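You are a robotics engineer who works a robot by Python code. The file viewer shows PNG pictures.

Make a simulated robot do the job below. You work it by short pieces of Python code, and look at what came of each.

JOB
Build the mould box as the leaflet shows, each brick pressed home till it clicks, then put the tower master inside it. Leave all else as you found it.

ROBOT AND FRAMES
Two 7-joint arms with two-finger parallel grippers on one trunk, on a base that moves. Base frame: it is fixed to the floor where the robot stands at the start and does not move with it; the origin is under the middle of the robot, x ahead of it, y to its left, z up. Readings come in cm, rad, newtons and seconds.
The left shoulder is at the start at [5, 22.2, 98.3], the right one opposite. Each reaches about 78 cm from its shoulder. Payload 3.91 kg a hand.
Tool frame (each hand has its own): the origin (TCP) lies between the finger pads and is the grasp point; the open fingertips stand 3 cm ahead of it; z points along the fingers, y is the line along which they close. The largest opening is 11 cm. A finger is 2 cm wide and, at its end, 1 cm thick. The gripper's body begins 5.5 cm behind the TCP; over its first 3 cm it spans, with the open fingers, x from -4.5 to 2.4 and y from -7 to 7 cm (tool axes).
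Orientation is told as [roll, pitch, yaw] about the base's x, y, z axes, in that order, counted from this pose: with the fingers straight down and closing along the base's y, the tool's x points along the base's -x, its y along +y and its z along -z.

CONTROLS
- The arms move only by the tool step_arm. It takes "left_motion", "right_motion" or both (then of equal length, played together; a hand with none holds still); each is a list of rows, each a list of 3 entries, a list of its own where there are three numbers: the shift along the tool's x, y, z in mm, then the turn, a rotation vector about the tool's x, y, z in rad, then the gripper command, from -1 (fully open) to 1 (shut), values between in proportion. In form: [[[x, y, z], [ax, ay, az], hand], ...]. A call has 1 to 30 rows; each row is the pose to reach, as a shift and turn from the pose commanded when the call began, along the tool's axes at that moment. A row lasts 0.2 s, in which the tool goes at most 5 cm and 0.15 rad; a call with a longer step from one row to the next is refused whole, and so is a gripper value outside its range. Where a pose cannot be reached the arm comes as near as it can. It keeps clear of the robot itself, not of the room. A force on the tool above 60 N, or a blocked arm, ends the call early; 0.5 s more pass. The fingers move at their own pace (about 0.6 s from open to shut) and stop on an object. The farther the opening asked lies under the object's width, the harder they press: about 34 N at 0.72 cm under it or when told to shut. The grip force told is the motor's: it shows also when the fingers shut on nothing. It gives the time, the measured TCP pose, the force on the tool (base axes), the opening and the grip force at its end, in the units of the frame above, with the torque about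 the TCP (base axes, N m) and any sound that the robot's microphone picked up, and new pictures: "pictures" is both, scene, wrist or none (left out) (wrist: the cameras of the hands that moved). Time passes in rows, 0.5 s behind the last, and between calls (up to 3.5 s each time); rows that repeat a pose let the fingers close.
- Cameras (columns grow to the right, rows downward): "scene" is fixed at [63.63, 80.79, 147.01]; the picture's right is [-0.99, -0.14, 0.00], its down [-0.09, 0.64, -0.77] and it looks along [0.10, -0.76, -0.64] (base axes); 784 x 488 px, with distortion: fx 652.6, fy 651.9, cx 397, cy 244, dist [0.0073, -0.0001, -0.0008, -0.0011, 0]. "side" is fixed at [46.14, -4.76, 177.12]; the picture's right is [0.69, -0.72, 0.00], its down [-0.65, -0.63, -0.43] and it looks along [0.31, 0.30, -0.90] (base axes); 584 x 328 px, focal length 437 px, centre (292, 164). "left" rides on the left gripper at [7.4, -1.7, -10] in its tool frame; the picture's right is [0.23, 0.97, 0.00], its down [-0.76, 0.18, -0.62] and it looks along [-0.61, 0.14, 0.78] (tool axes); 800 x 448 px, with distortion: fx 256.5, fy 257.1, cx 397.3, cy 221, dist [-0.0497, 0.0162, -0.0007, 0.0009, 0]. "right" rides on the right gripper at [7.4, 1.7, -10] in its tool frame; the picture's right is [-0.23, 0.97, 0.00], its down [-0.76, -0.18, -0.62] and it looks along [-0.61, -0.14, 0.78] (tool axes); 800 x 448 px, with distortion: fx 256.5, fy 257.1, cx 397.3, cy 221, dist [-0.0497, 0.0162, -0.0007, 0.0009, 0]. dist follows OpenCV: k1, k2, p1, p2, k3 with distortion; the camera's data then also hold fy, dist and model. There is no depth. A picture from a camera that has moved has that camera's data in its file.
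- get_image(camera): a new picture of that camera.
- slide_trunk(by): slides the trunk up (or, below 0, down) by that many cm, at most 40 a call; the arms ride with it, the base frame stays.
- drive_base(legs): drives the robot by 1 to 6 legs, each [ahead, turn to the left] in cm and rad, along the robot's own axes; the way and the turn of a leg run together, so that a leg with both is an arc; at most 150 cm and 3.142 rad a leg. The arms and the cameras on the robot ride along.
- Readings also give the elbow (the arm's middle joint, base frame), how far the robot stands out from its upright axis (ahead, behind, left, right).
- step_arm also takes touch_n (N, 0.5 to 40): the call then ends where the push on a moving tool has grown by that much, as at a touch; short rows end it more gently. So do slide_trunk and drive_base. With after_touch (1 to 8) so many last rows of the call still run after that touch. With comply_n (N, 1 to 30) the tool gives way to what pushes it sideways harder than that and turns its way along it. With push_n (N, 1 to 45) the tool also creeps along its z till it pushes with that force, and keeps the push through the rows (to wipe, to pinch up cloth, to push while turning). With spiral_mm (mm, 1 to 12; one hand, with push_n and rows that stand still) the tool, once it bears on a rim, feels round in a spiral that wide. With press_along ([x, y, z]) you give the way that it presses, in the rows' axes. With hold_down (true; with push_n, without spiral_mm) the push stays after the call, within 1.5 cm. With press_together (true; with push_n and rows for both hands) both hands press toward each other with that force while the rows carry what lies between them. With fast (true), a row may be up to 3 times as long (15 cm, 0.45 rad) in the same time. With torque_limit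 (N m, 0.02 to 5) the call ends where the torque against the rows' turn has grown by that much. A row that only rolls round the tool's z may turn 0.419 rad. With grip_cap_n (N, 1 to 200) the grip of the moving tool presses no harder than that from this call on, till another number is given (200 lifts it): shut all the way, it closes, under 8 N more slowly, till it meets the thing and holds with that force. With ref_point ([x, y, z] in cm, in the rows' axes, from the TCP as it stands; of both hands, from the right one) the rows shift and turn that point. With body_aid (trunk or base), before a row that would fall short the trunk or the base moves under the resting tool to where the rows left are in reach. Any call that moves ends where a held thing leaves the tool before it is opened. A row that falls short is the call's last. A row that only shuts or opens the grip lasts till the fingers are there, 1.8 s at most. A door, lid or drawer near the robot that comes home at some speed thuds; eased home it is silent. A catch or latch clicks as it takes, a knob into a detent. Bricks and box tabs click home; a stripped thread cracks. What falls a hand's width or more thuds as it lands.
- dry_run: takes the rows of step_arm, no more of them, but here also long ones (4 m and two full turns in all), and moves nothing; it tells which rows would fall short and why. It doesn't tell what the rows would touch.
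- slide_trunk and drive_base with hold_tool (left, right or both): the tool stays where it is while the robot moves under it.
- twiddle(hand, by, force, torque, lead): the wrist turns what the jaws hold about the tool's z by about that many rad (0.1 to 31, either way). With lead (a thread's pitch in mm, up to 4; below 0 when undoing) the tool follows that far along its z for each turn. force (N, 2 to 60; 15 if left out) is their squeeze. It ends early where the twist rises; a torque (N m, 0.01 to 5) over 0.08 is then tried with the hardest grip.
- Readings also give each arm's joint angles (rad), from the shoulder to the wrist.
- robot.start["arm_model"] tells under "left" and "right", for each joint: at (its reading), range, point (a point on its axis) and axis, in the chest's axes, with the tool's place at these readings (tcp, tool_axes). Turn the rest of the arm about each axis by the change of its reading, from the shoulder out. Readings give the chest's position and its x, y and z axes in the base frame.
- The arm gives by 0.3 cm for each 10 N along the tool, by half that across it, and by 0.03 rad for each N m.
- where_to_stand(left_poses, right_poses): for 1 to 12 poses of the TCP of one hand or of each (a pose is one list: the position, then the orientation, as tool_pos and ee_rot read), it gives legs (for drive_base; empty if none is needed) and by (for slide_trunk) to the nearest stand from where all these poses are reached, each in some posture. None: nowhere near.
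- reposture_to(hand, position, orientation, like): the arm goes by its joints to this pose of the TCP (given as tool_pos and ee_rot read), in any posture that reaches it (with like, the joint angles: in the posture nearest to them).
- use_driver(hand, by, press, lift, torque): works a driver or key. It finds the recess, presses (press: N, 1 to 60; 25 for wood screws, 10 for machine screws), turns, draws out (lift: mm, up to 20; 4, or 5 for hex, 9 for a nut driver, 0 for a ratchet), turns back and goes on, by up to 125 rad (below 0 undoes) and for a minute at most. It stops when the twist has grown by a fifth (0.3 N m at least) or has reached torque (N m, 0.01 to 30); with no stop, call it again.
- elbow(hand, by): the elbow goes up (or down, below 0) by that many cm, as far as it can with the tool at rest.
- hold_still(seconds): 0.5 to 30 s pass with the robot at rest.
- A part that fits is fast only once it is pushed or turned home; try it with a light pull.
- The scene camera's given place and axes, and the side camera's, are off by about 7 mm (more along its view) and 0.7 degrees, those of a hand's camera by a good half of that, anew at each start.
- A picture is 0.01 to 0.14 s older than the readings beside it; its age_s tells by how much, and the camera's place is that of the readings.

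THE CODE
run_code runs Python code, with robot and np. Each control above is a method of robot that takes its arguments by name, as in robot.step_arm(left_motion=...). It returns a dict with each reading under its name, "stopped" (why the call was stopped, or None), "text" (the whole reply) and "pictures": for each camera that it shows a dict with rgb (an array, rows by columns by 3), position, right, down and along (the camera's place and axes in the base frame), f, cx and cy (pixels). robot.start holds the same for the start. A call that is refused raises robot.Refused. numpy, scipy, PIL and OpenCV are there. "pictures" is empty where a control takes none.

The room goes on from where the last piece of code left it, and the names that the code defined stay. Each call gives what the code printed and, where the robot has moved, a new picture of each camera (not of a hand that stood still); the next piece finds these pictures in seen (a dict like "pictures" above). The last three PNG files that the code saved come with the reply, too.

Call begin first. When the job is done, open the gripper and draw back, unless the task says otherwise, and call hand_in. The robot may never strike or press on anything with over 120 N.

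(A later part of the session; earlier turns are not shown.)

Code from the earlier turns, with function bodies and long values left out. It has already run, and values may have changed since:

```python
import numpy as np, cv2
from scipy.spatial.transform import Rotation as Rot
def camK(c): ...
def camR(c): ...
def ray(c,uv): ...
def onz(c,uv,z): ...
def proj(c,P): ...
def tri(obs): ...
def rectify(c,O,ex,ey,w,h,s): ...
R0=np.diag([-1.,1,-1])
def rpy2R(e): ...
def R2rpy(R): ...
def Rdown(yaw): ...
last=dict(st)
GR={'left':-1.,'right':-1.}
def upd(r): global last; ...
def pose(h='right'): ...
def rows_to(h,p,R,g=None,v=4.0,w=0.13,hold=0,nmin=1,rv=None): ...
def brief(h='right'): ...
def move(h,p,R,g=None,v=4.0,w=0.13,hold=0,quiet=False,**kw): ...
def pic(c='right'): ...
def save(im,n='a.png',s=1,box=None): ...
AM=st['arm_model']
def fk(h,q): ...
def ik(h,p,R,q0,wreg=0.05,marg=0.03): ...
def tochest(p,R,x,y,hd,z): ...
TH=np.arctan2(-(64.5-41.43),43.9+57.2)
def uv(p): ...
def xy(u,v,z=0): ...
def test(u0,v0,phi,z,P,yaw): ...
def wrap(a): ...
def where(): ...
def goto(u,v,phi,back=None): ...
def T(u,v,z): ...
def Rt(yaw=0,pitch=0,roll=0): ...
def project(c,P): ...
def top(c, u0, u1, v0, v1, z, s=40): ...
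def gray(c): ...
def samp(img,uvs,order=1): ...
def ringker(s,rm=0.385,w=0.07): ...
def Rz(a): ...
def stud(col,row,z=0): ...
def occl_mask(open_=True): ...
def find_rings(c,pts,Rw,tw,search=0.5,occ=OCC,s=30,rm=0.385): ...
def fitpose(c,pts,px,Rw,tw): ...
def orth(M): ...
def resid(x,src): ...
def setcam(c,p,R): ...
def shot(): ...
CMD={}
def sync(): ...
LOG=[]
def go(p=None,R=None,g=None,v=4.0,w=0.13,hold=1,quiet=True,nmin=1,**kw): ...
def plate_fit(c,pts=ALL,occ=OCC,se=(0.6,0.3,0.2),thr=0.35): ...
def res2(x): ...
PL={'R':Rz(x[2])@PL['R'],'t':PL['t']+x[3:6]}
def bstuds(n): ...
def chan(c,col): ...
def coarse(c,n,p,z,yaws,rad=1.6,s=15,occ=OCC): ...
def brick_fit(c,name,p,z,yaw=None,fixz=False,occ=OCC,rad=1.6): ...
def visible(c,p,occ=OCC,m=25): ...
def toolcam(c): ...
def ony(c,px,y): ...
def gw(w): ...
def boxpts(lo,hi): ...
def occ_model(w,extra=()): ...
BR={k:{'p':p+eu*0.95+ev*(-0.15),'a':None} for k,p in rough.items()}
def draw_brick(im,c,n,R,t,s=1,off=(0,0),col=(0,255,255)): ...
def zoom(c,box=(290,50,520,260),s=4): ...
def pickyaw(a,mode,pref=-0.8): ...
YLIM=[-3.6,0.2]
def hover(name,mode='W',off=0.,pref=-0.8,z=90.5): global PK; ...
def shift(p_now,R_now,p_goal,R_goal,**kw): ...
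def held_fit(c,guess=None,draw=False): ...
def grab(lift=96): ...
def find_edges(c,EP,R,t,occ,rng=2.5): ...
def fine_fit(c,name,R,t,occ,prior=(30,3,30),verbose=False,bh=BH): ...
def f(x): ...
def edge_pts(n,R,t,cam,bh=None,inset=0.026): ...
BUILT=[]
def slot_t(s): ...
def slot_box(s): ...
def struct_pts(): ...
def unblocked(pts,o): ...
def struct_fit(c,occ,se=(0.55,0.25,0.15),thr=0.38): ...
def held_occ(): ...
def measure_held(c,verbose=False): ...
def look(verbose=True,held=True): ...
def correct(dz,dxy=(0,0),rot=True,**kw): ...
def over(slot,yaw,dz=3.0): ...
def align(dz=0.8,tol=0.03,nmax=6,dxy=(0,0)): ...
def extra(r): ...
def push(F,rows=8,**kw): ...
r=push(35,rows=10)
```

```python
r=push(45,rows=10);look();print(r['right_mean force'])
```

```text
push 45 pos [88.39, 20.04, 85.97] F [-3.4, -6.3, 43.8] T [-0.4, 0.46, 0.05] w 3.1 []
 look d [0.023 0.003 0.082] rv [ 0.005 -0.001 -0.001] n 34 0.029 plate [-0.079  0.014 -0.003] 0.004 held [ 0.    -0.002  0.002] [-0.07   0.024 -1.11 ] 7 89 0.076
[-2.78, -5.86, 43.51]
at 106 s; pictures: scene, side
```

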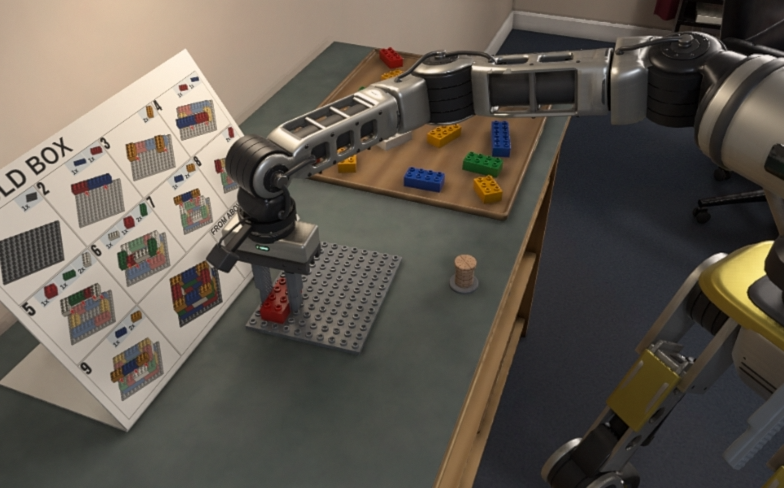

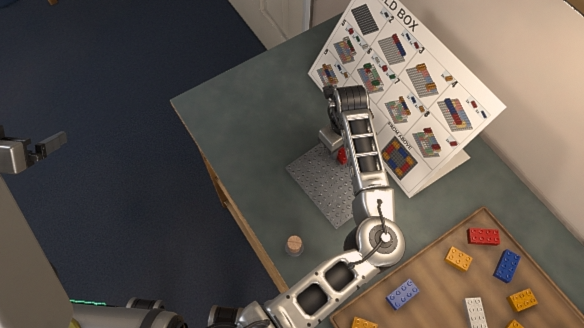

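```python
r=upd(robot.hold_still(seconds=0.5));print(r['right_mean force'],r['right_tool_pos'],r['chest axes'],extra(r))
def relieve():
    for i in range(5):
        r=upd(robot.hold_still(seconds=0.5));F=np.array(r['right_mean force'])
        if extra(r): print(extra(r))
        if F[2]<3 and np.hypot(*F[:2])<3: break
        r=upd(robot.step_arm(right_motion=[[(CMD['R'].T@(F*[0.15,0.15,0.3])).tolist(),[0,0,0],GR['right']]]*2))
        if extra(r): print(extra(r))
    sync();return F
print(relieve())
look()
```

```text
[-3.03, -5.73, 44.49] [88.39, 20.04, 85.97] [[0.7798, 0.626, 0.0044], [-0.626, 0.7798, -0.0026], [-0.0051, -0.0007, 1.0]] []
[-1.04  0.44  3.19]
 look d [0.025 0.005 0.087] rv [ 0.006 -0.    -0.001] n 34 0.031 plate [-0.202 -0.115 -0.025] 0.003 held [ 0.    -0.002  0.002] [-0.072  0.026 -1.107] 7 88 0.069
at 111 s; pictures: scene, left, side
```

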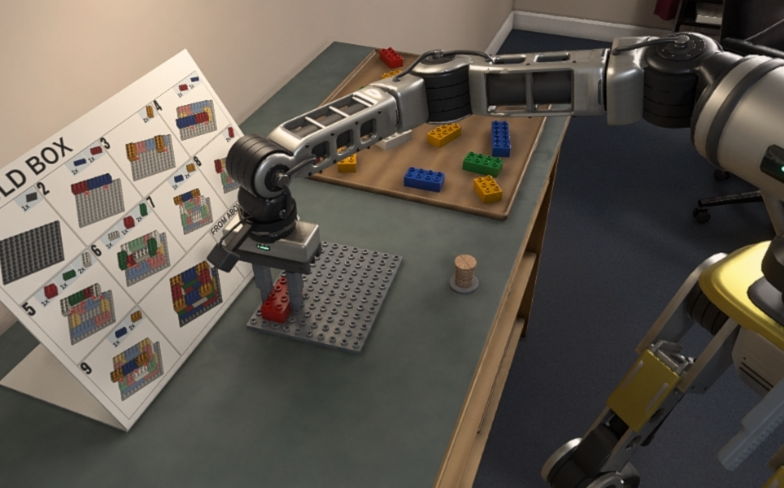

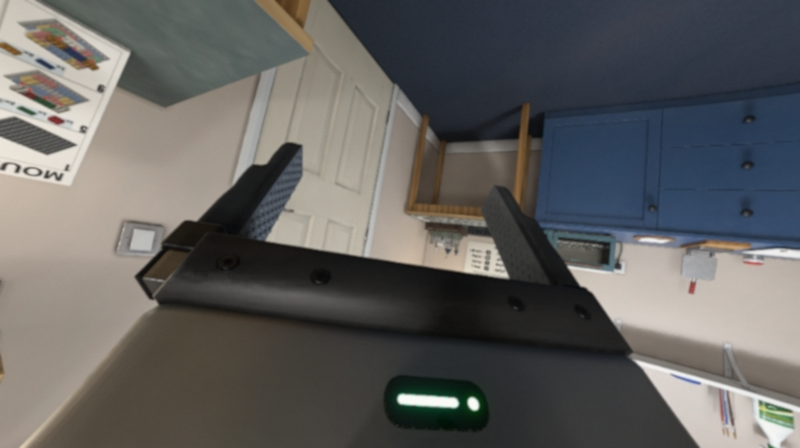

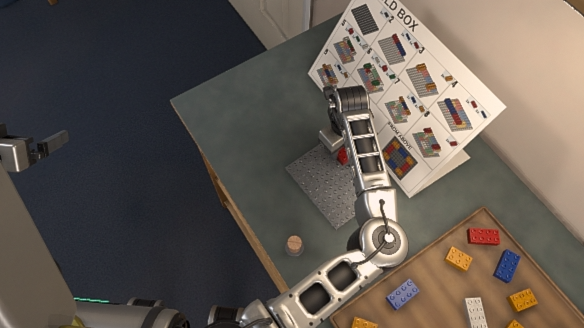

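```python
go(g=gw(4.2),hold=2);go(CMD['p']+[0,0,0.45],v=0.3,hold=1);brief()
go(g=1,hold=3);brief()
c=shot();PK['held']=held_fit(c,guess=PK['tb']-[0,0,0.45]);PK['tb']=PK['held'][0];print(PK['held']);look()
r=push(40,rows=10);look()
```

```text
right pos [88.28, 19.78, 86.42] rot [0.001, 0.004, -1.726] F [-1.0, 0.9, 0.1] w 4.17 q [1.288, 0.885, -1.255, 1.166, -1.77, 1.585, -0.487] stop None
right pos [88.28, 19.78, 86.42] rot [0.001, 0.002, -1.726] F [0.8, -0.3, -0.7] w 3.03 q [1.288, 0.885, -1.255, 1.168, -1.77, 1.585, -0.485] stop None
(array([-0.117,  0.019, -1.413]), np.float64(0.0037654236027002425), np.float32(0.47651652), 7, 0.10684322957897052)
 look d [0.024 0.004 0.09 ] rv [ 0.006 -0.    -0.002] n 34 0.035 plate [-0.23  -0.186  0.015] 0.004 held [ 0.    -0.     0.002] [-0.099  0.023 -1.442] 7 87 0.076
 push 40 pos [88.37, 19.72, 86.38] F [-4.6, -7.5, 39.5] T [-0.23, 0.2, 0.09] w 3.03 ['heard: click']
 look d [0.008 0.007 0.032] rv [ 0.005 -0.008 -0.002] n 34 0.033 plate [-0.117 -0.205 -0.002] 0.005 held [-0.    -0.011  0.002] [-0.106  0.021 -1.431] 7 88 0.08
at 116 s; pictures: scene, left, side
```

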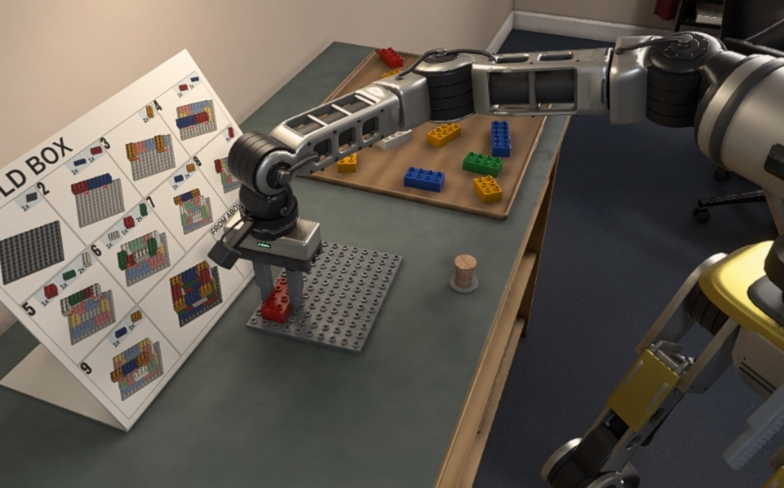

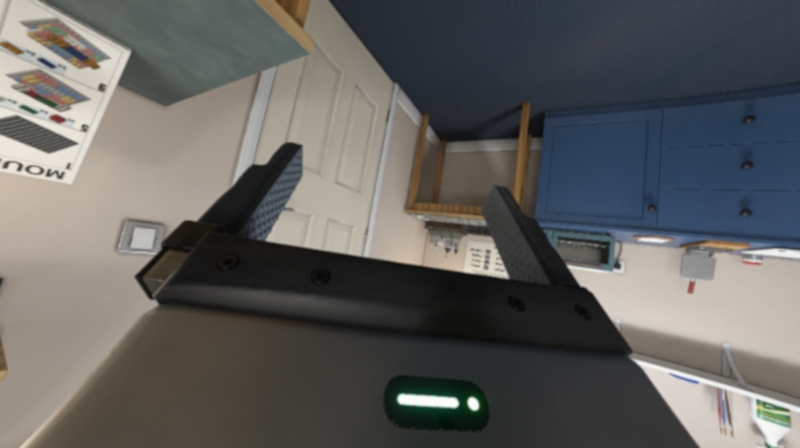

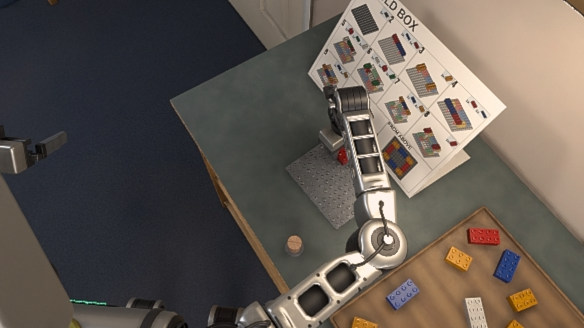

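```python
TIPUP=0.9
def release(up=6):
    r=push(2,rows=8)
    go(g=gw(PK['w']+1.0),hold=2)
    go(CMD['p']+[0,0,1.8],v=0.6,hold=0);go(CMD['p']+[0,0,up-1.8],hold=2)
    BUILT.append(PK['slot']);BR[PK['name']]['used']=True
    c=shot();Rw,tw,n,e=struct_fit(c,occ_model(last['right_width']))
    s=PK['slot'];a=np.pi/2 if s[3]>s[4] else 0.
    R,t,k,ne,e2=fine_fit(c,s[0],Rw@Rz(a),tw+Rw@slot_t(s),occ_model(last['right_width']),(30,30,30))
    print(' released: brick vs seat',Rw.T@(t-tw)-slot_t(s),Rot.from_matrix(Rw.T@R@Rz(-a)).as_rotvec(),k,ne,'plate',uv(tw),n,round(e,3))
    PL['t']=np.r_[tw[:2],PL['t'][2]];PL['R']=Rz(np.arctan2(Rw[1,0],Rw[0,0]))
    CMD['p'],CMD['R']=c['P'].copy(),c['R'].copy()
release()
go(T(26,14,100),Rt(-1.4),hold=0)
print(pickyaw(BR['B6b']['a'],'W',-1.3))
hover('B6b',pref=-1.3)
```

```text
push 2 pos [88.32, 19.91, 86.31] F [0.9, 0.1, 2.1] T [0.21, -0.1, 0.0] w 3.03 []
 released: brick vs seat [0.008 0.016 0.057] [ 0.005 -0.004 -0.002] 8 135 plate [24.516 21.979] 58 0.041
-1.2959235693616504
right pos [59.59, -26.71, 99.39] rot [0.003, 0.003, -1.522] F [-0.4, -0.2, -0.2] w 6.25 q [1.772, 2.566, -1.279, 1.969, -1.574, 2.002, -1.567] stop None
   err [-0.344  0.173 -0.61 ] [ 0.003 -0.003 -0.002]
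right pos [59.72, -26.69, 98.75] rot [0.0, -0.001, -1.523] F [0.2, 0.5, -0.5] w 6.25 q [1.791, 2.564, -1.297, 1.969, -1.593, 2.002, -1.567] stop None
   err [-0.214  0.193  8.25 ] [-0.001 -0.    -0.003]
B6b fit [ 11.704 -24.883] 84.76 d [0.042 0.02  0.031] yaw 1.846 sc 0.59 12 0.03 q [1.791, 2.564, -1.297, 1.969, -1.593, 2.002, -1.567]
at 126 s; pictures: scene, right, left, side, a.png
```

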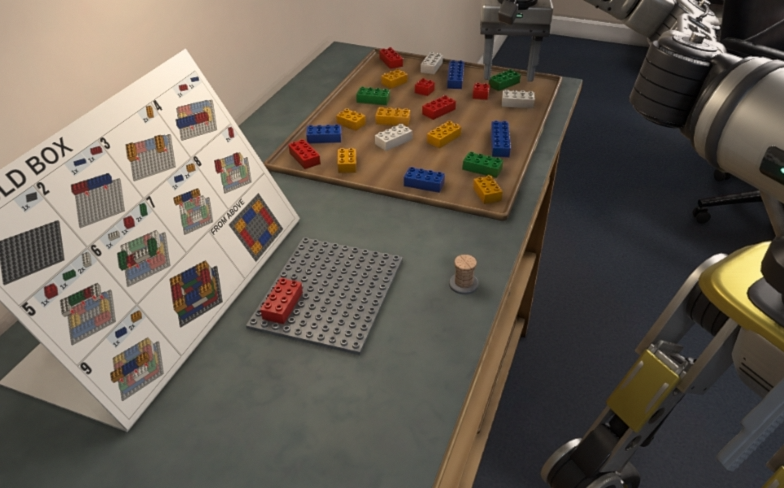

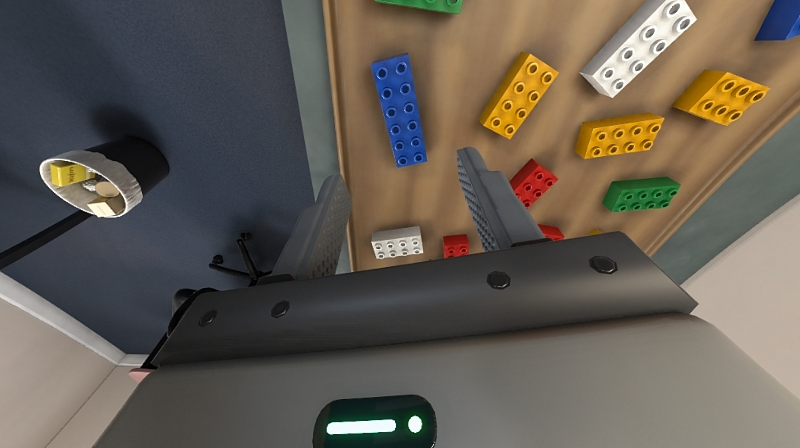

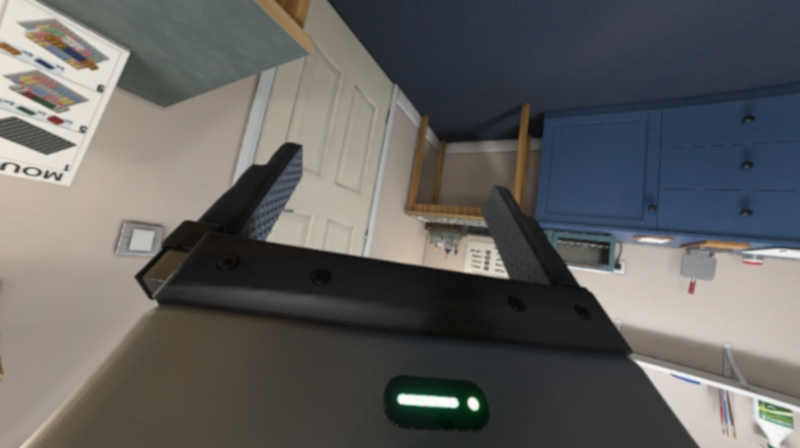

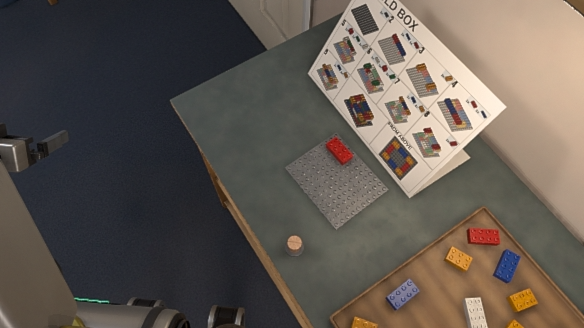

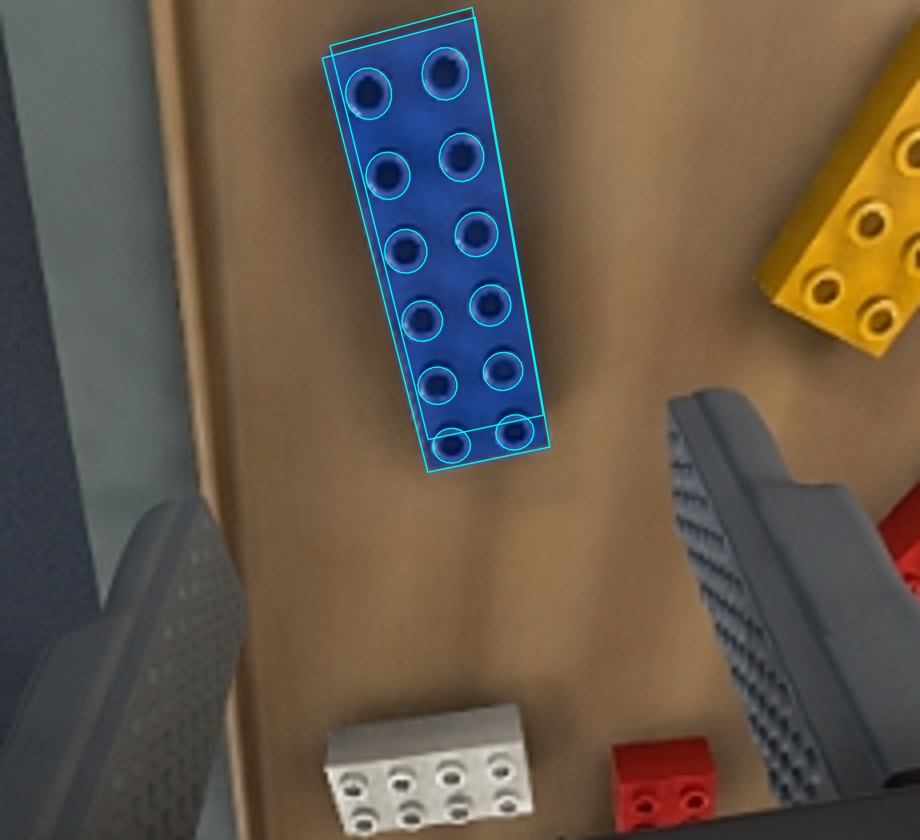

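```python
print(LOG[-1]);print('-----');print([l for l in LOG[-2].split('\n')][-4:])
```

```text
time_s: 125.9
left_tool_pos: [39.85, 56.18, 108.14]
left_ee_rot: [-0.011, -0.799, 0.686]
left_wrist_force: [0.0, -0.1, 0.0]
left_torque: [0.01, -0.01, 0.03]
left_width: 11.03
left_finger_force: 0.1
left_joint angles: [1.279, 0.89, -0.691, 2.492, 1.117, -1.974, 1.222]
left_elbow: [13.68, 66.73, 105.78]
right_tool_pos: [59.72, -26.69, 98.75]
right_ee_rot: [0.0, -0.001, -1.523]
right_wrist_force: [0.2, 0.5, -0.5]
right_torque: [0.02, 0.0, -0.01]
right_width: 6.25
right_finger_force: 0.1
right_joint angles: [1.791, 2.564, -1.297, 1.969, -1.593, 2.002, -1.567]
right_elbow: [33.59, -26.12, 105.38]
right hand out of reach, approached as far as the arm can: row 1 (row 1: joint 2, 6 at its end (1 is at the shoulder); short by 2.0 cm and 0.0 rad)
right joints allow a turn about the tool's z of: [4.538, -1.396]
trunk travel left (down, up): [-34.6, 13.6]
robot x, y, heading: [22.58, 17.12, 0.677]
stands out: [40.9, 29.3, 51.6, 62.3]
chest position: [22.76, 16.77, 110.21]
chest axes: [[0.7798, 0.626, 0.0], [-0.626, 0.7798, -0.0001], [0.0, 0.0001, 1.0]]
-----
['robot x, y, heading: [22.58, 17.12, 0.677]', 'stands out: [40.9, 29.3, 51.6, 62.1]', 'chest position: [22.72, 16.71, 110.5]', 'chest axes: [[0.7798, 0.6261, -0.0001], [-0.6261, 0.7798, -0.0003], [-0.0001, 0.0003, 1.0]]']
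at 126 s; pictures: none, as the robot has not moved
```

```python
sync();p0=CMD['p'].copy()
go(T(15,-8,102),Rt(-1.2),quiet=False)
r=upd(robot.slide_trunk(by=6));sync();print(last['chest position'],last['right_tool_pos'])
HOME=(-34.5,9.7,0.9)
def curyaw():
    y=R2rpy(CMD['R'])[2]-TH;return (y+4.7)%(2*np.pi)-4.7
def turn_to(p,yaw,R=None,**kw):
    y0=curyaw();R=Rt(yaw) if R is None else R
    if abs(yaw-y0)>2.5: go((CMD['p']+np.array(p))/2,Rt((yaw+y0)/2),hold=0)
    return go(p,R,**kw)
def carry():
    x,y,h=last['robot x, y, heading'];p=np.array([x,y,0])+Rz(h)@[40,-33,101]
    if CMD['p'][2]<98: go([*CMD['p'][:2],98],hold=0)
    turn_to(p,where()[2]-1.6,hold=1)
def stand(s):
    u,v,phi=where()
    if np.hypot(u-s[0],v-s[1])<2.5 and abs(phi-s[2])<0.06: return
    carry()
    if np.hypot(u-s[0],v-s[1])<2.5:
        r=upd(robot.drive_base(legs=[[0,float(s[2]-phi)]]));print('turned ->',np.round(where(),2),r['stopped'])
    else: r=goto(*s)
    if r['stopped']: raise RuntimeError(r['stopped'])
    c=shot();CMD['p'],CMD['R']=c['P'].copy(),c['R'].copy()
def reach_geom(s,p):
    sh=np.array(s[:2])+Rz(s[2])[:2,:2]@[5,-22.2];d=uv(p)-sh
    return np.linalg.norm(d),np.arctan2(d[1],d[0])-s[2]
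def choose(name):
    p=BR[name]['p'];best=None
    for v0 in [HOME[1]]+list(np.arange(-2,-50,-4.)):
        for phi in [0.9,0.7,0.5,0.3,0.1,1.1]:
            s=(HOME[0] if v0==HOME[1] else -33.5,float(v0),phi);d,a=reach_geom(s,p)
            if not(30<d<55.3 and -1.15<a<0.4): continue
            cost=(0 if v0==HOME[1] else 3+abs(v0-HOME[1])*.02)+abs(phi-0.9)+max(0,d-52)*.5+max(0,-a-0.9)*2
            if best is None or cost<best[0]: best=(cost,s,d,a)
    return best
for k in BR: 
    b=choose(k);print(k,b and (np.round(b[1],1),round(b[2],1),round(b[3],2)))
```

```text
right pos [67.18, -10.99, 101.76] rot [-0.002, 0.003, -1.421] F [-0.1, 0.1, -0.8] w 6.25 q [1.339, 2.218, -1.091, 2.142, -1.288, 1.737, -1.065] stop None
   err [ 0.236  0.147 -0.24 ] [0.003 0.002 0.003]
[22.84, 16.75, 116.43] [67.25, -10.86, 107.75]
R4a (array([-33.5, -46. ,   1.1]), np.float64(54.7), np.float64(-1.08))
W4a (array([-33.5, -30. ,   0.7]), np.float64(50.1), np.float64(-0.87))
B6a (array([-33.5, -10. ,   0.5]), np.float64(50.1), np.float64(-0.93))
G4a (array([-33.5,  -2. ,   0.3]), np.float64(47.1), np.float64(-0.91))
Y3a (array([-33.5, -30. ,   0.9]), np.float64(51.9), np.float64(-0.93))
R2a (array([-33.5, -18. ,   0.7]), np.float64(47.6), np.float64(-0.87))
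R2b (array([-34.5,   9.7,   0.3]), np.float64(53.7), np.float64(-0.94))
W4b (array([-34.5,   9.7,   0.1]), np.float64(49.5), np.float64(-0.75))
G4b (array([-33.5, -22. ,   0.9]), np.float64(53.2), np.float64(-0.91))
R4b (array([-34.5,   9.7,   0.5]), np.float64(52.0), np.float64(-1.0))
Y3b (array([-33.5, -18. ,   1.1]), np.float64(52.0), np.float64(-1.06))
Y4a (array([-34.5,   9.7,   0.7]), np.float64(54.2), np.float64(-1.11))
B4a (array([-33.5, -10. ,   1.1]), np.float64(54.5), np.float64(-1.09))
W4c (array([-34.5,   9.7,   0.7]), np.float64(48.9), np.float64(-1.0))
Y4b (array([-34.5,   9.7,   0.5]), np.float64(44.2), np.float64(-0.86))
B6b (array([-34.5,   9.7,   0.3]), np.float64(37.9), np.float64(-0.7))
R4c (array([-33.5,  -2. ,   1.1]), np.float64(54.7), np.float64(-1.1))
Y3c (array([-34.5,   9.7,   0.7]), np.float64(51.7), np.float64(-0.78))
R4d (array([-34.5,   9.7,   0.7]), np.float64(38.1), np.float64(-0.96))
G4c (array([-34.5,   9.7,   0.5]), np.float64(32.9), np.float64(-0.74))
B4b (array([-34.5,   9.7,   0.7]), np.float64(37.0), np.float64(-0.79))
Y3d (array([-34.5,   9.7,   0.3]), np.float64(32.9), np.float64(-0.24))
at 129 s; pictures: scene, right, left, side
```

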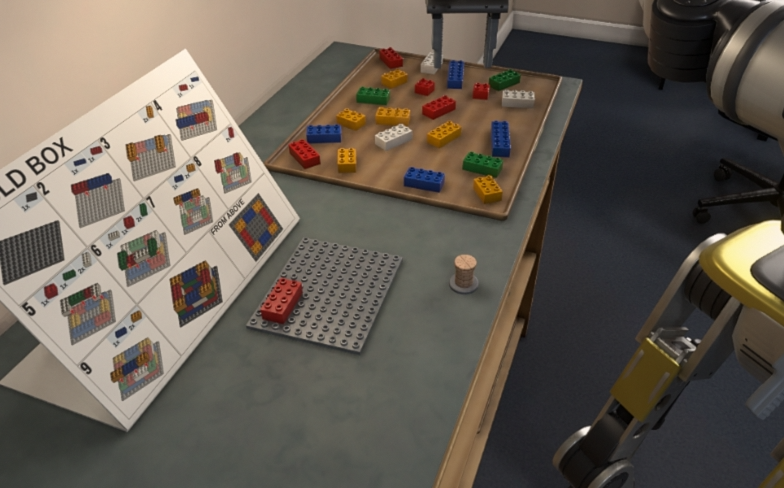

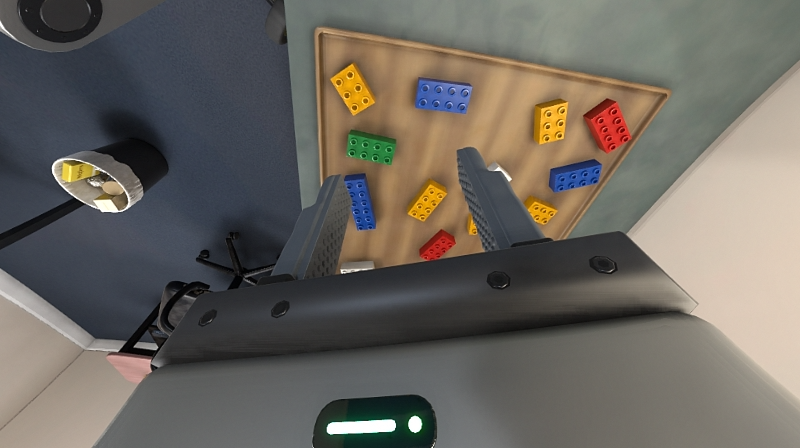

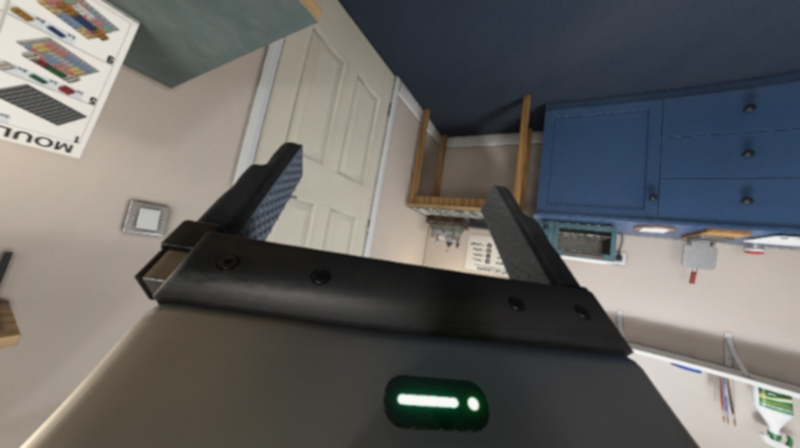

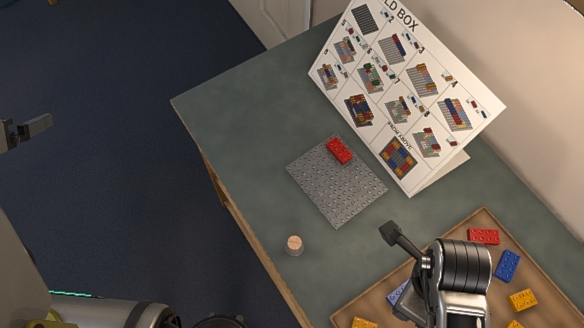

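```python
_go=go
def go(*a,**k):
    r=_go(*a,**k);ex=extra(r)
    if ex and not r['stopped']: print('  note:',ex)
    if any('out of reach' in l for l in ex):
        sync();raise RuntimeError('out of reach')
    return r
def q7yaw(p):
    """yaw (table axes) at which joint 7 would stand at 0 over p"""
    x,y,h=last['robot x, y, heading'];z=last['chest position'][2];y0=curyaw()
    pp,RR=tochest([p[0],p[1],88],Rt(y0),x,y,h,z)
    lim=AM['right']['range'][6];AM['right']['range'][6]=[-9,9]
    q,e,_=ik('right',pp,RR,np.array(last['right_joint angles']));AM['right']['range'][6]=lim
    return y0+q[6],q,e
def fetch(name,mode='W',off=0.,pref=None):
    global YLIM
    stand(choose(name)[1])
    y7,q,e=q7yaw(BR[name]['p']);YLIM=[max(y7-2.3,-4.2),min(y7+2.45,1.0)]
    pref=min(max(-1.2 if pref is None else pref,YLIM[0]),YLIM[1])
    if BR[name]['a'] is None: hover(name,mode,off,pref,z=93)
    if not hover(name,mode,off,pref): print('poor fit');return False
    return True
def bring(slot,yaw,dxy=(0,0),dz=0.75):
    stand(HOME)
    y0=curyaw()
    if abs(yaw-y0)>2.5: go(R=Rt((yaw+y0)/2),hold=0)
    print(' held',*measure_held(shot()))
    over(slot,yaw,dz=3.2);look();correct(max(1.3,dz+.4),dxy,v=0.7,hold=1);look()
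    return align(dz,dxy=dxy)
if fetch('B6b') and grab(98): print(bring(('B6b',5,1,6,2,0),-np.pi/2,dxy=(0,-0.05),dz=2.5))
```

```text
turned -> [-34.12   9.08   0.31] None
B6b fit [ 11.636 -24.802] 84.73 d [-0.049  0.094 -0.027] yaw 1.845 sc 0.54 12 0.05 q [0.864, 1.595, -1.124, 1.866, -1.632, 1.323, -1.257]
 low fit [ 0.037 -0.089  0.068] 0.0 0.56 12 tool [ 0.123 -0.151  0.221]
 grip 3.04 34.4 [-0.7, -0.8, 0.0] [59.89, -27.04, 86.27]
 held [-0.277  0.013 -1.452] [-0.003  0.549  8.     0.056] w 3.04
turned -> [-34.32   9.3    0.87] None
 held [ 0.002 -0.002  0.003] [-0.267  0.026 -1.468] 7 118 0.057
 look d [-0.019 -0.041  3.246] rv [ 0.007 -0.     0.007] n 51 0.03 plate [ 0.102 -0.005 -0.003] -0.0 held [ 0.    -0.002  0.002] [-0.271  0.02  -1.46 ] 8 115 0.053
 look d [0.104 0.014 2.96 ] rv [-0.001 -0.004 -0.002] n 51 0.032 plate [ 0.034  0.016 -0.007] 0.0 held [ 0.001 -0.001  0.001] [-0.272  0.02  -1.454] 8 117 0.064
 look d [-0.029 -0.135  2.467] rv [-0.004  0.006 -0.002] n 51 0.035 plate [ 0.059 -0.105 -0.039] 0.002 held [ 0.001 -0.002  0.002] [-0.272  0.022 -1.454] 8 119 0.056
 look d [-0.04   0.024  2.516] rv [-0.001 -0.003 -0.001] n 53 0.04 plate [-0.034 -0.157 -0.005] 0.001 held [ 0.    -0.002  0.002] [-0.275  0.021 -1.453] 8 121 0.074
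 look d [-0.054 -0.025  2.427] rv [-0.    -0.004 -0.002] n 51 0.029 plate [ 0.023 -0.04  -0.144] 0.001 held [ 0.001 -0.001  0.001] [-0.271  0.02  -1.456] 8 112 0.066
 look d [ 0.046 -0.007  2.485] rv [ 0.001 -0.005 -0.002] n 51 0.039 plate [ 0.017  0.027 -0.003] 0.001 held [ 0.001 -0.     0.001] [-0.271  0.021 -1.454] 8 115 0.069
 look d [-0.038 -0.03   2.564] rv [0.005 0.008 0.009] n 51 0.035 plate [0.031 0.009 0.006] 0.001 held [ 0.    -0.002  0.002] [-0.272  0.021 -1.459] 8 119 0.064
 look d [-0.04  -0.002  2.58 ] rv [-0.001  0.001 -0.002] n 52 0.037 plate [ 0.044  0.028 -0.026] 0.001 held [ 0.001 -0.001  0.001] [-0.273  0.022 -1.451] 8 116 0.065
False
at 152 s; pictures: scene, right, left, side, a.png, b.png
```

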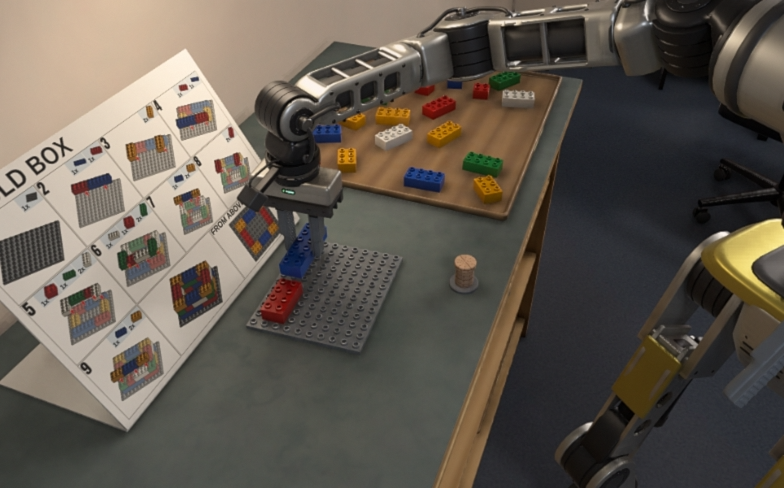

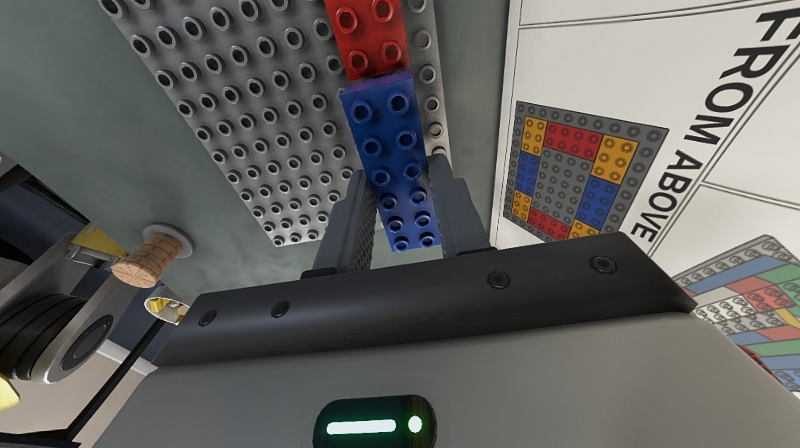

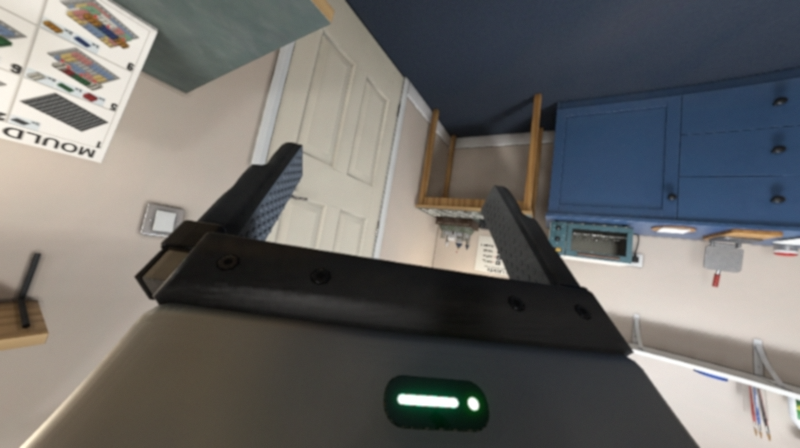

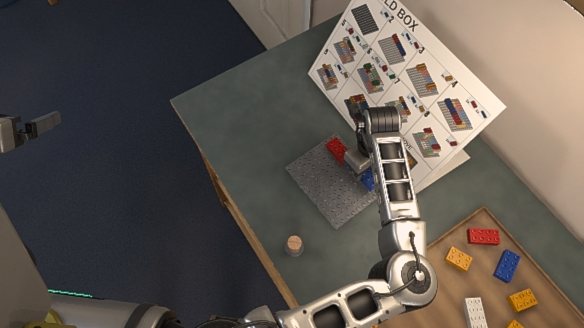

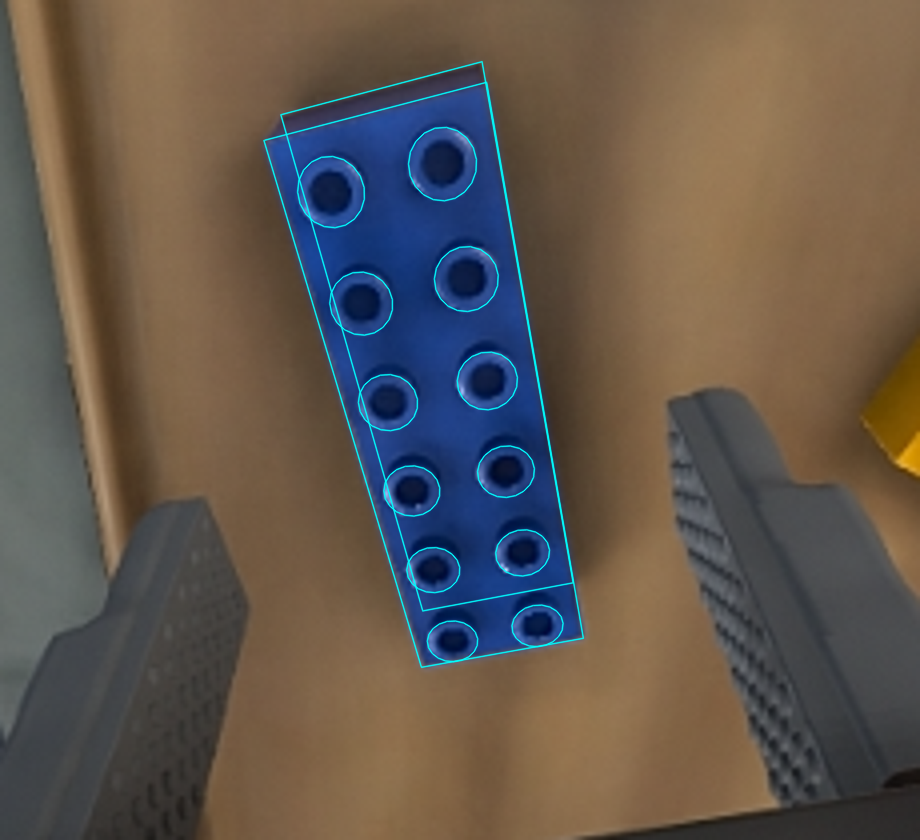

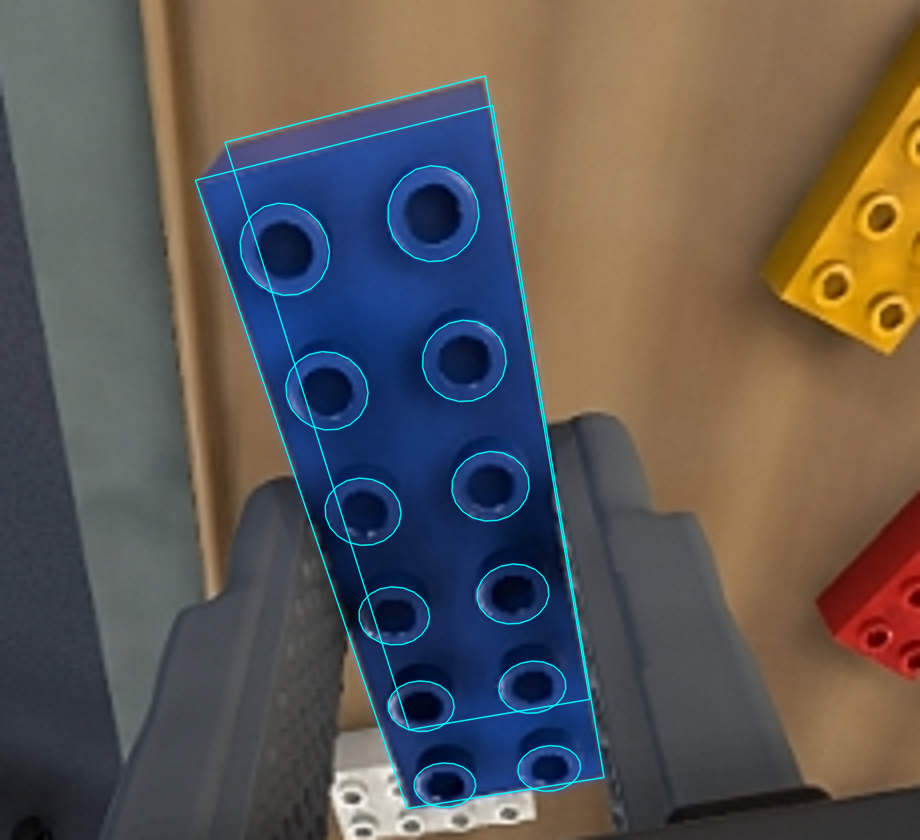

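```python
def align(dz=0.75,tol=0.05,nmax=8,dxy=(0,0),verbose=False):
    n=int(PK['name'][1])
    for i in range(nmax+1):
        d,rv=PK['d'],PK['rv']
        ok=np.abs(d[:2]-dxy).max()<tol and abs(d[2]-dz)<0.2 and abs(rv[2])*n*.8<0.03 and np.abs(rv[:2]).max()<0.012
        if ok or i==nmax: break
        gain=1 if np.abs(d-np.r_[dxy,dz]).max()>0.15 else 0.7
        tg=d+gain*(np.r_[dxy,dz]-d)
        if abs(d[2]-dz)<0.1: tg[2]=d[2]
        PK['rv']=np.where(np.abs(rv)>0.003,rv*0.7,0)
        correct(tg[2],tg[:2],v=0.4,hold=1,**({'touch_n':6} if d[2]-dz>0.5 else {}));look(verbose)
    print(' align',ok,i,'d',PK['d'],'rv',PK['rv']);return ok
def clicked(r): return any('click' in l for l in extra(r))
def seat(F=42):
    r=push(8,rows=6);d,rv=look()
    if d[2]>0.47 or np.abs(d[:2]).max()>0.09: print('not on the studs');push(1,rows=4);return False
    r=push(F,rows=12);look()
    return clicked(r)
align(2.4,0.07,dxy=(0,-0.17));align(0.9,0.07,dxy=(0,-0.15));align(0.6,dxy=(0,-0.02))
print(seat(45))
```

```text
align True 2 d [ 0.013 -0.197  2.411] rv [ 0.001 -0.003 -0.002]
 align True 2 d [ 0.006 -0.104  0.89 ] rv [ 0.001 -0.003 -0.003]
 align True 2 d [ 0.005 -0.035  0.616] rv [-0.002  0.006 -0.003]
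 push 8 pos [87.04, 11.85, 86.69] F [-1.1, -1.5, 7.5] T [0.06, 0.0, 0.09] w 3.04 []
 look d [ 0.022 -0.014  0.312] rv [-0.007  0.005  0.001] n 49 0.038 plate [-0.016 -0.006  0.008] 0.0 held [ 0.    -0.009  0.002] [-0.244  0.012 -1.499] 8 85 0.12
 push 45 pos [87.23, 11.71, 86.14] F [-9.0, -5.0, 43.9] T [-0.14, 0.28, 0.07] w 3.04 ['heard: click']
 look d [0.019 0.035 0.061] rv [ 0.007 -0.001  0.001] n 45 0.032 plate [ 0.119 -0.057  0.049] 0.001 held [ 0.    -0.003  0.004] [-0.282  0.019 -1.228] 8 89 0.135
True
at 160 s; pictures: scene, right, left, side
```

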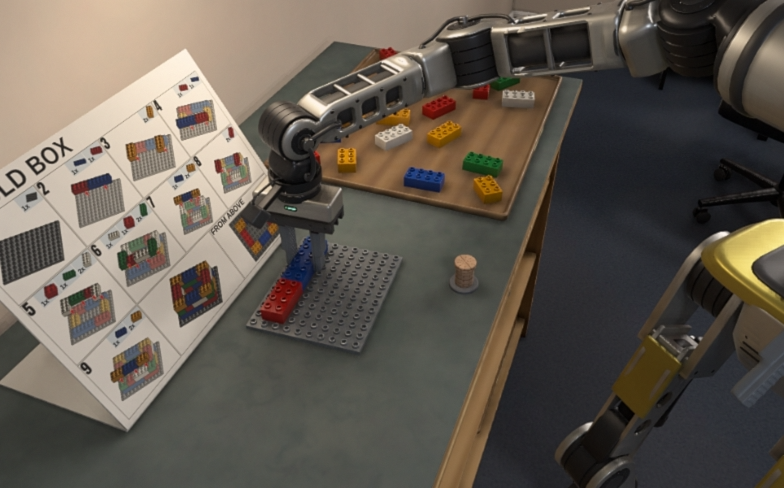

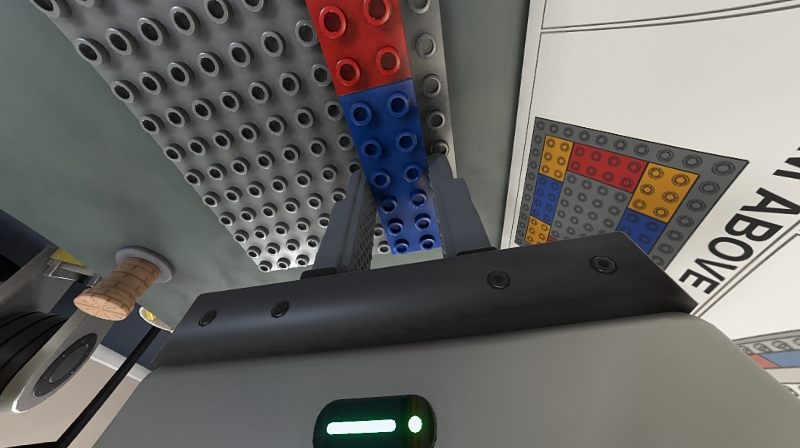

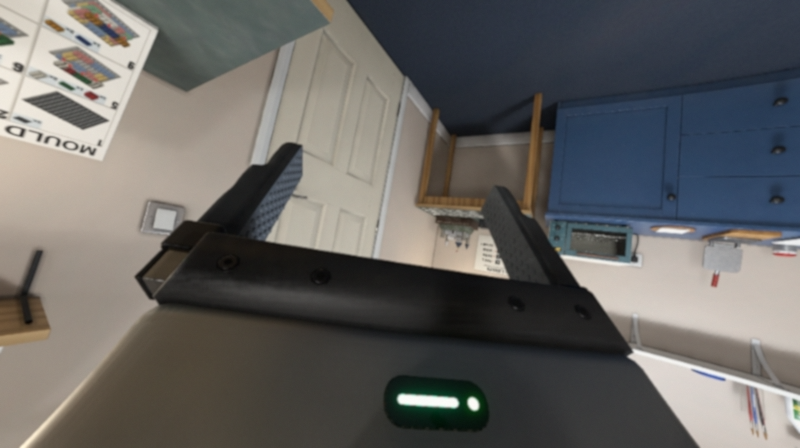

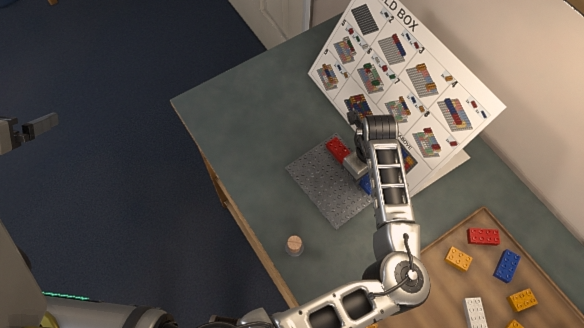

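```python
def put(slot,yaw,away=(0,0),F=40):
    """away: direction (plate axes) that leads off the neighbours"""
    aw=np.array(away,float);stand(HOME)
    y0=curyaw()
    if abs(yaw-y0)>2.5: go(R=Rt((yaw+y0)/2),hold=0)
    print(' held',*measure_held(shot()))
    over(slot,yaw,dz=3.4);look()
    if np.abs(PK['d'][:2]).max()>0.6: print('far off');return False
    if not align(2.55,0.08,dxy=aw*0.18): return False
    PK['fix']=True
    if aw.any() and not align(0.9,0.09,dxy=aw*0.15): return False
    if not align(0.6,0.055,dxy=aw*0.02): return False
    return seat(F)
def look(verbose=True,held=None):
    c=shot();s=PK['slot']
    if held is None: held=not PK.get('fix')
    h=measure_held(c) if held else None
    Rw,tw,n,e=struct_fit(c,held_occ())
    Rb=c['R']@R0@PK['Rb'];tb=c['P']+c['R']@R0@PK['tb']
    d=Rw.T@(tb-tw)-slot_t(s)
    Rrel=Rw.T@Rb;k=np.round(np.arctan2(Rrel[1,0],Rrel[0,0])/(np.pi/2));rv=Rot.from_matrix(Rrel@Rz(-k*np.pi/2)).as_rotvec()
    PK.update(d=d,rv=rv,Rw=Rw,tw=tw,lc=c,tbw=tb,Rbw=Rb)
    if verbose: print(' look d',d,'rv',rv,'n',n,round(e,3),'plate',tw-PL['t'],round(float(Rot.from_matrix(Rw@PL['R'].T).as_rotvec()[2]),3))
    if n<12 or e>0.12: raise RuntimeError('weak plate fit %d %.2f'%(n,e))
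    return d,rv
import os
def clean():
    for f in ('a.png','b.png','c.png'):
        if os.path.exists(f): os.remove(f)
def do(name,slot,yaw,away=(0,0),mode='W',off=0.,F=40,pref=None):
    print('==',name,slot)
    ok=fetch(name,mode,off,yaw if pref is None else pref) and grab(99) and put((name,*slot),yaw,away,F)
    if ok: release();clean()
    print('   ->',ok);return ok
release()
do('Y4b',(1,3,2,4,0),0,(-1,0))
```

```text
push 2 pos [87.25, 11.69, 86.15] F [-0.6, 0.9, 3.5] T [0.18, -0.03, 0.0] w 3.04 []
 released: brick vs seat [0.014 0.04  0.105] [ 0.009 -0.005 -0.001] 11 147 plate [24.485 22.021] 64 0.038
== Y4b (1, 3, 2, 4, 0)
turned -> [-34.4    9.17   0.5 ] None
Y4b fit [ 21.985 -22.765] 84.79 d [0.077 0.004 0.063] yaw 1.191 sc 0.64 8 0.02 q [0.789, 1.606, -1.063, 1.56, -1.545, 1.295, -0.726]
 low fit [-0.031  0.071 -0.031] 0.001 0.61 8 tool [-0.074  0.214  0.139]
 grip 3.04 33.9 [0.3, 0.2, -1.5] [70.43, -27.14, 86.27]
 held [-0.138  0.022 -1.435] [-0.002  0.652  6.     0.016] w 3.04
turned -> [-33.85   9.86   0.91] None
 held [ 0.     0.001 -0.005] [-0.109  0.017 -1.479] 7 91 0.073
 look d [0.332 0.397 3.222] rv [ 0.001  0.005 -0.006] n 71 0.047 plate [-0.087  0.009  0.022] 0.001
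 align True 3 d [-0.17   0.001  2.568] rv [ 0.003 -0.002  0.003]
 align True 2 d [-0.186 -0.073  0.859] rv [ 0.003 -0.002  0.003]
 align True 2 d [0.03  0.027 0.636] rv [ 0.003 -0.003  0.002]
 push 8 pos [83.8, 22.33, 86.78] F [-1.1, -2.0, 7.8] T [-0.03, 0.08, -0.11] w 3.04 []
 look d [-0.004  0.005  0.332] rv [ 0.004 -0.002 -0.002] n 64 0.059 plate [-0.113 -0.028 -0.003] 0.003
 push 40 pos [83.9, 22.34, 86.23] F [-6.3, -8.3, 39.0] T [-0.31, 0.25, -0.04] w 3.04 ['heard: click']
 look d [ 0.002  0.009 -0.014] rv [ 0.006 -0.007 -0.003] n 62 0.066 plate [-0.032 -0.012 -0.054] 0.002
 push 2 pos [83.87, 22.38, 86.24] F [-0.8, -0.3, 1.4] T [0.09, -0.19, -0.02] w 3.04 []
 released: brick vs seat [0.005 0.01  0.001] [0.001 0.002 0.   ] 8 146 plate [24.433 22.038] 84 0.058
   -> True
at 198 s; pictures: scene, right, left, side
```

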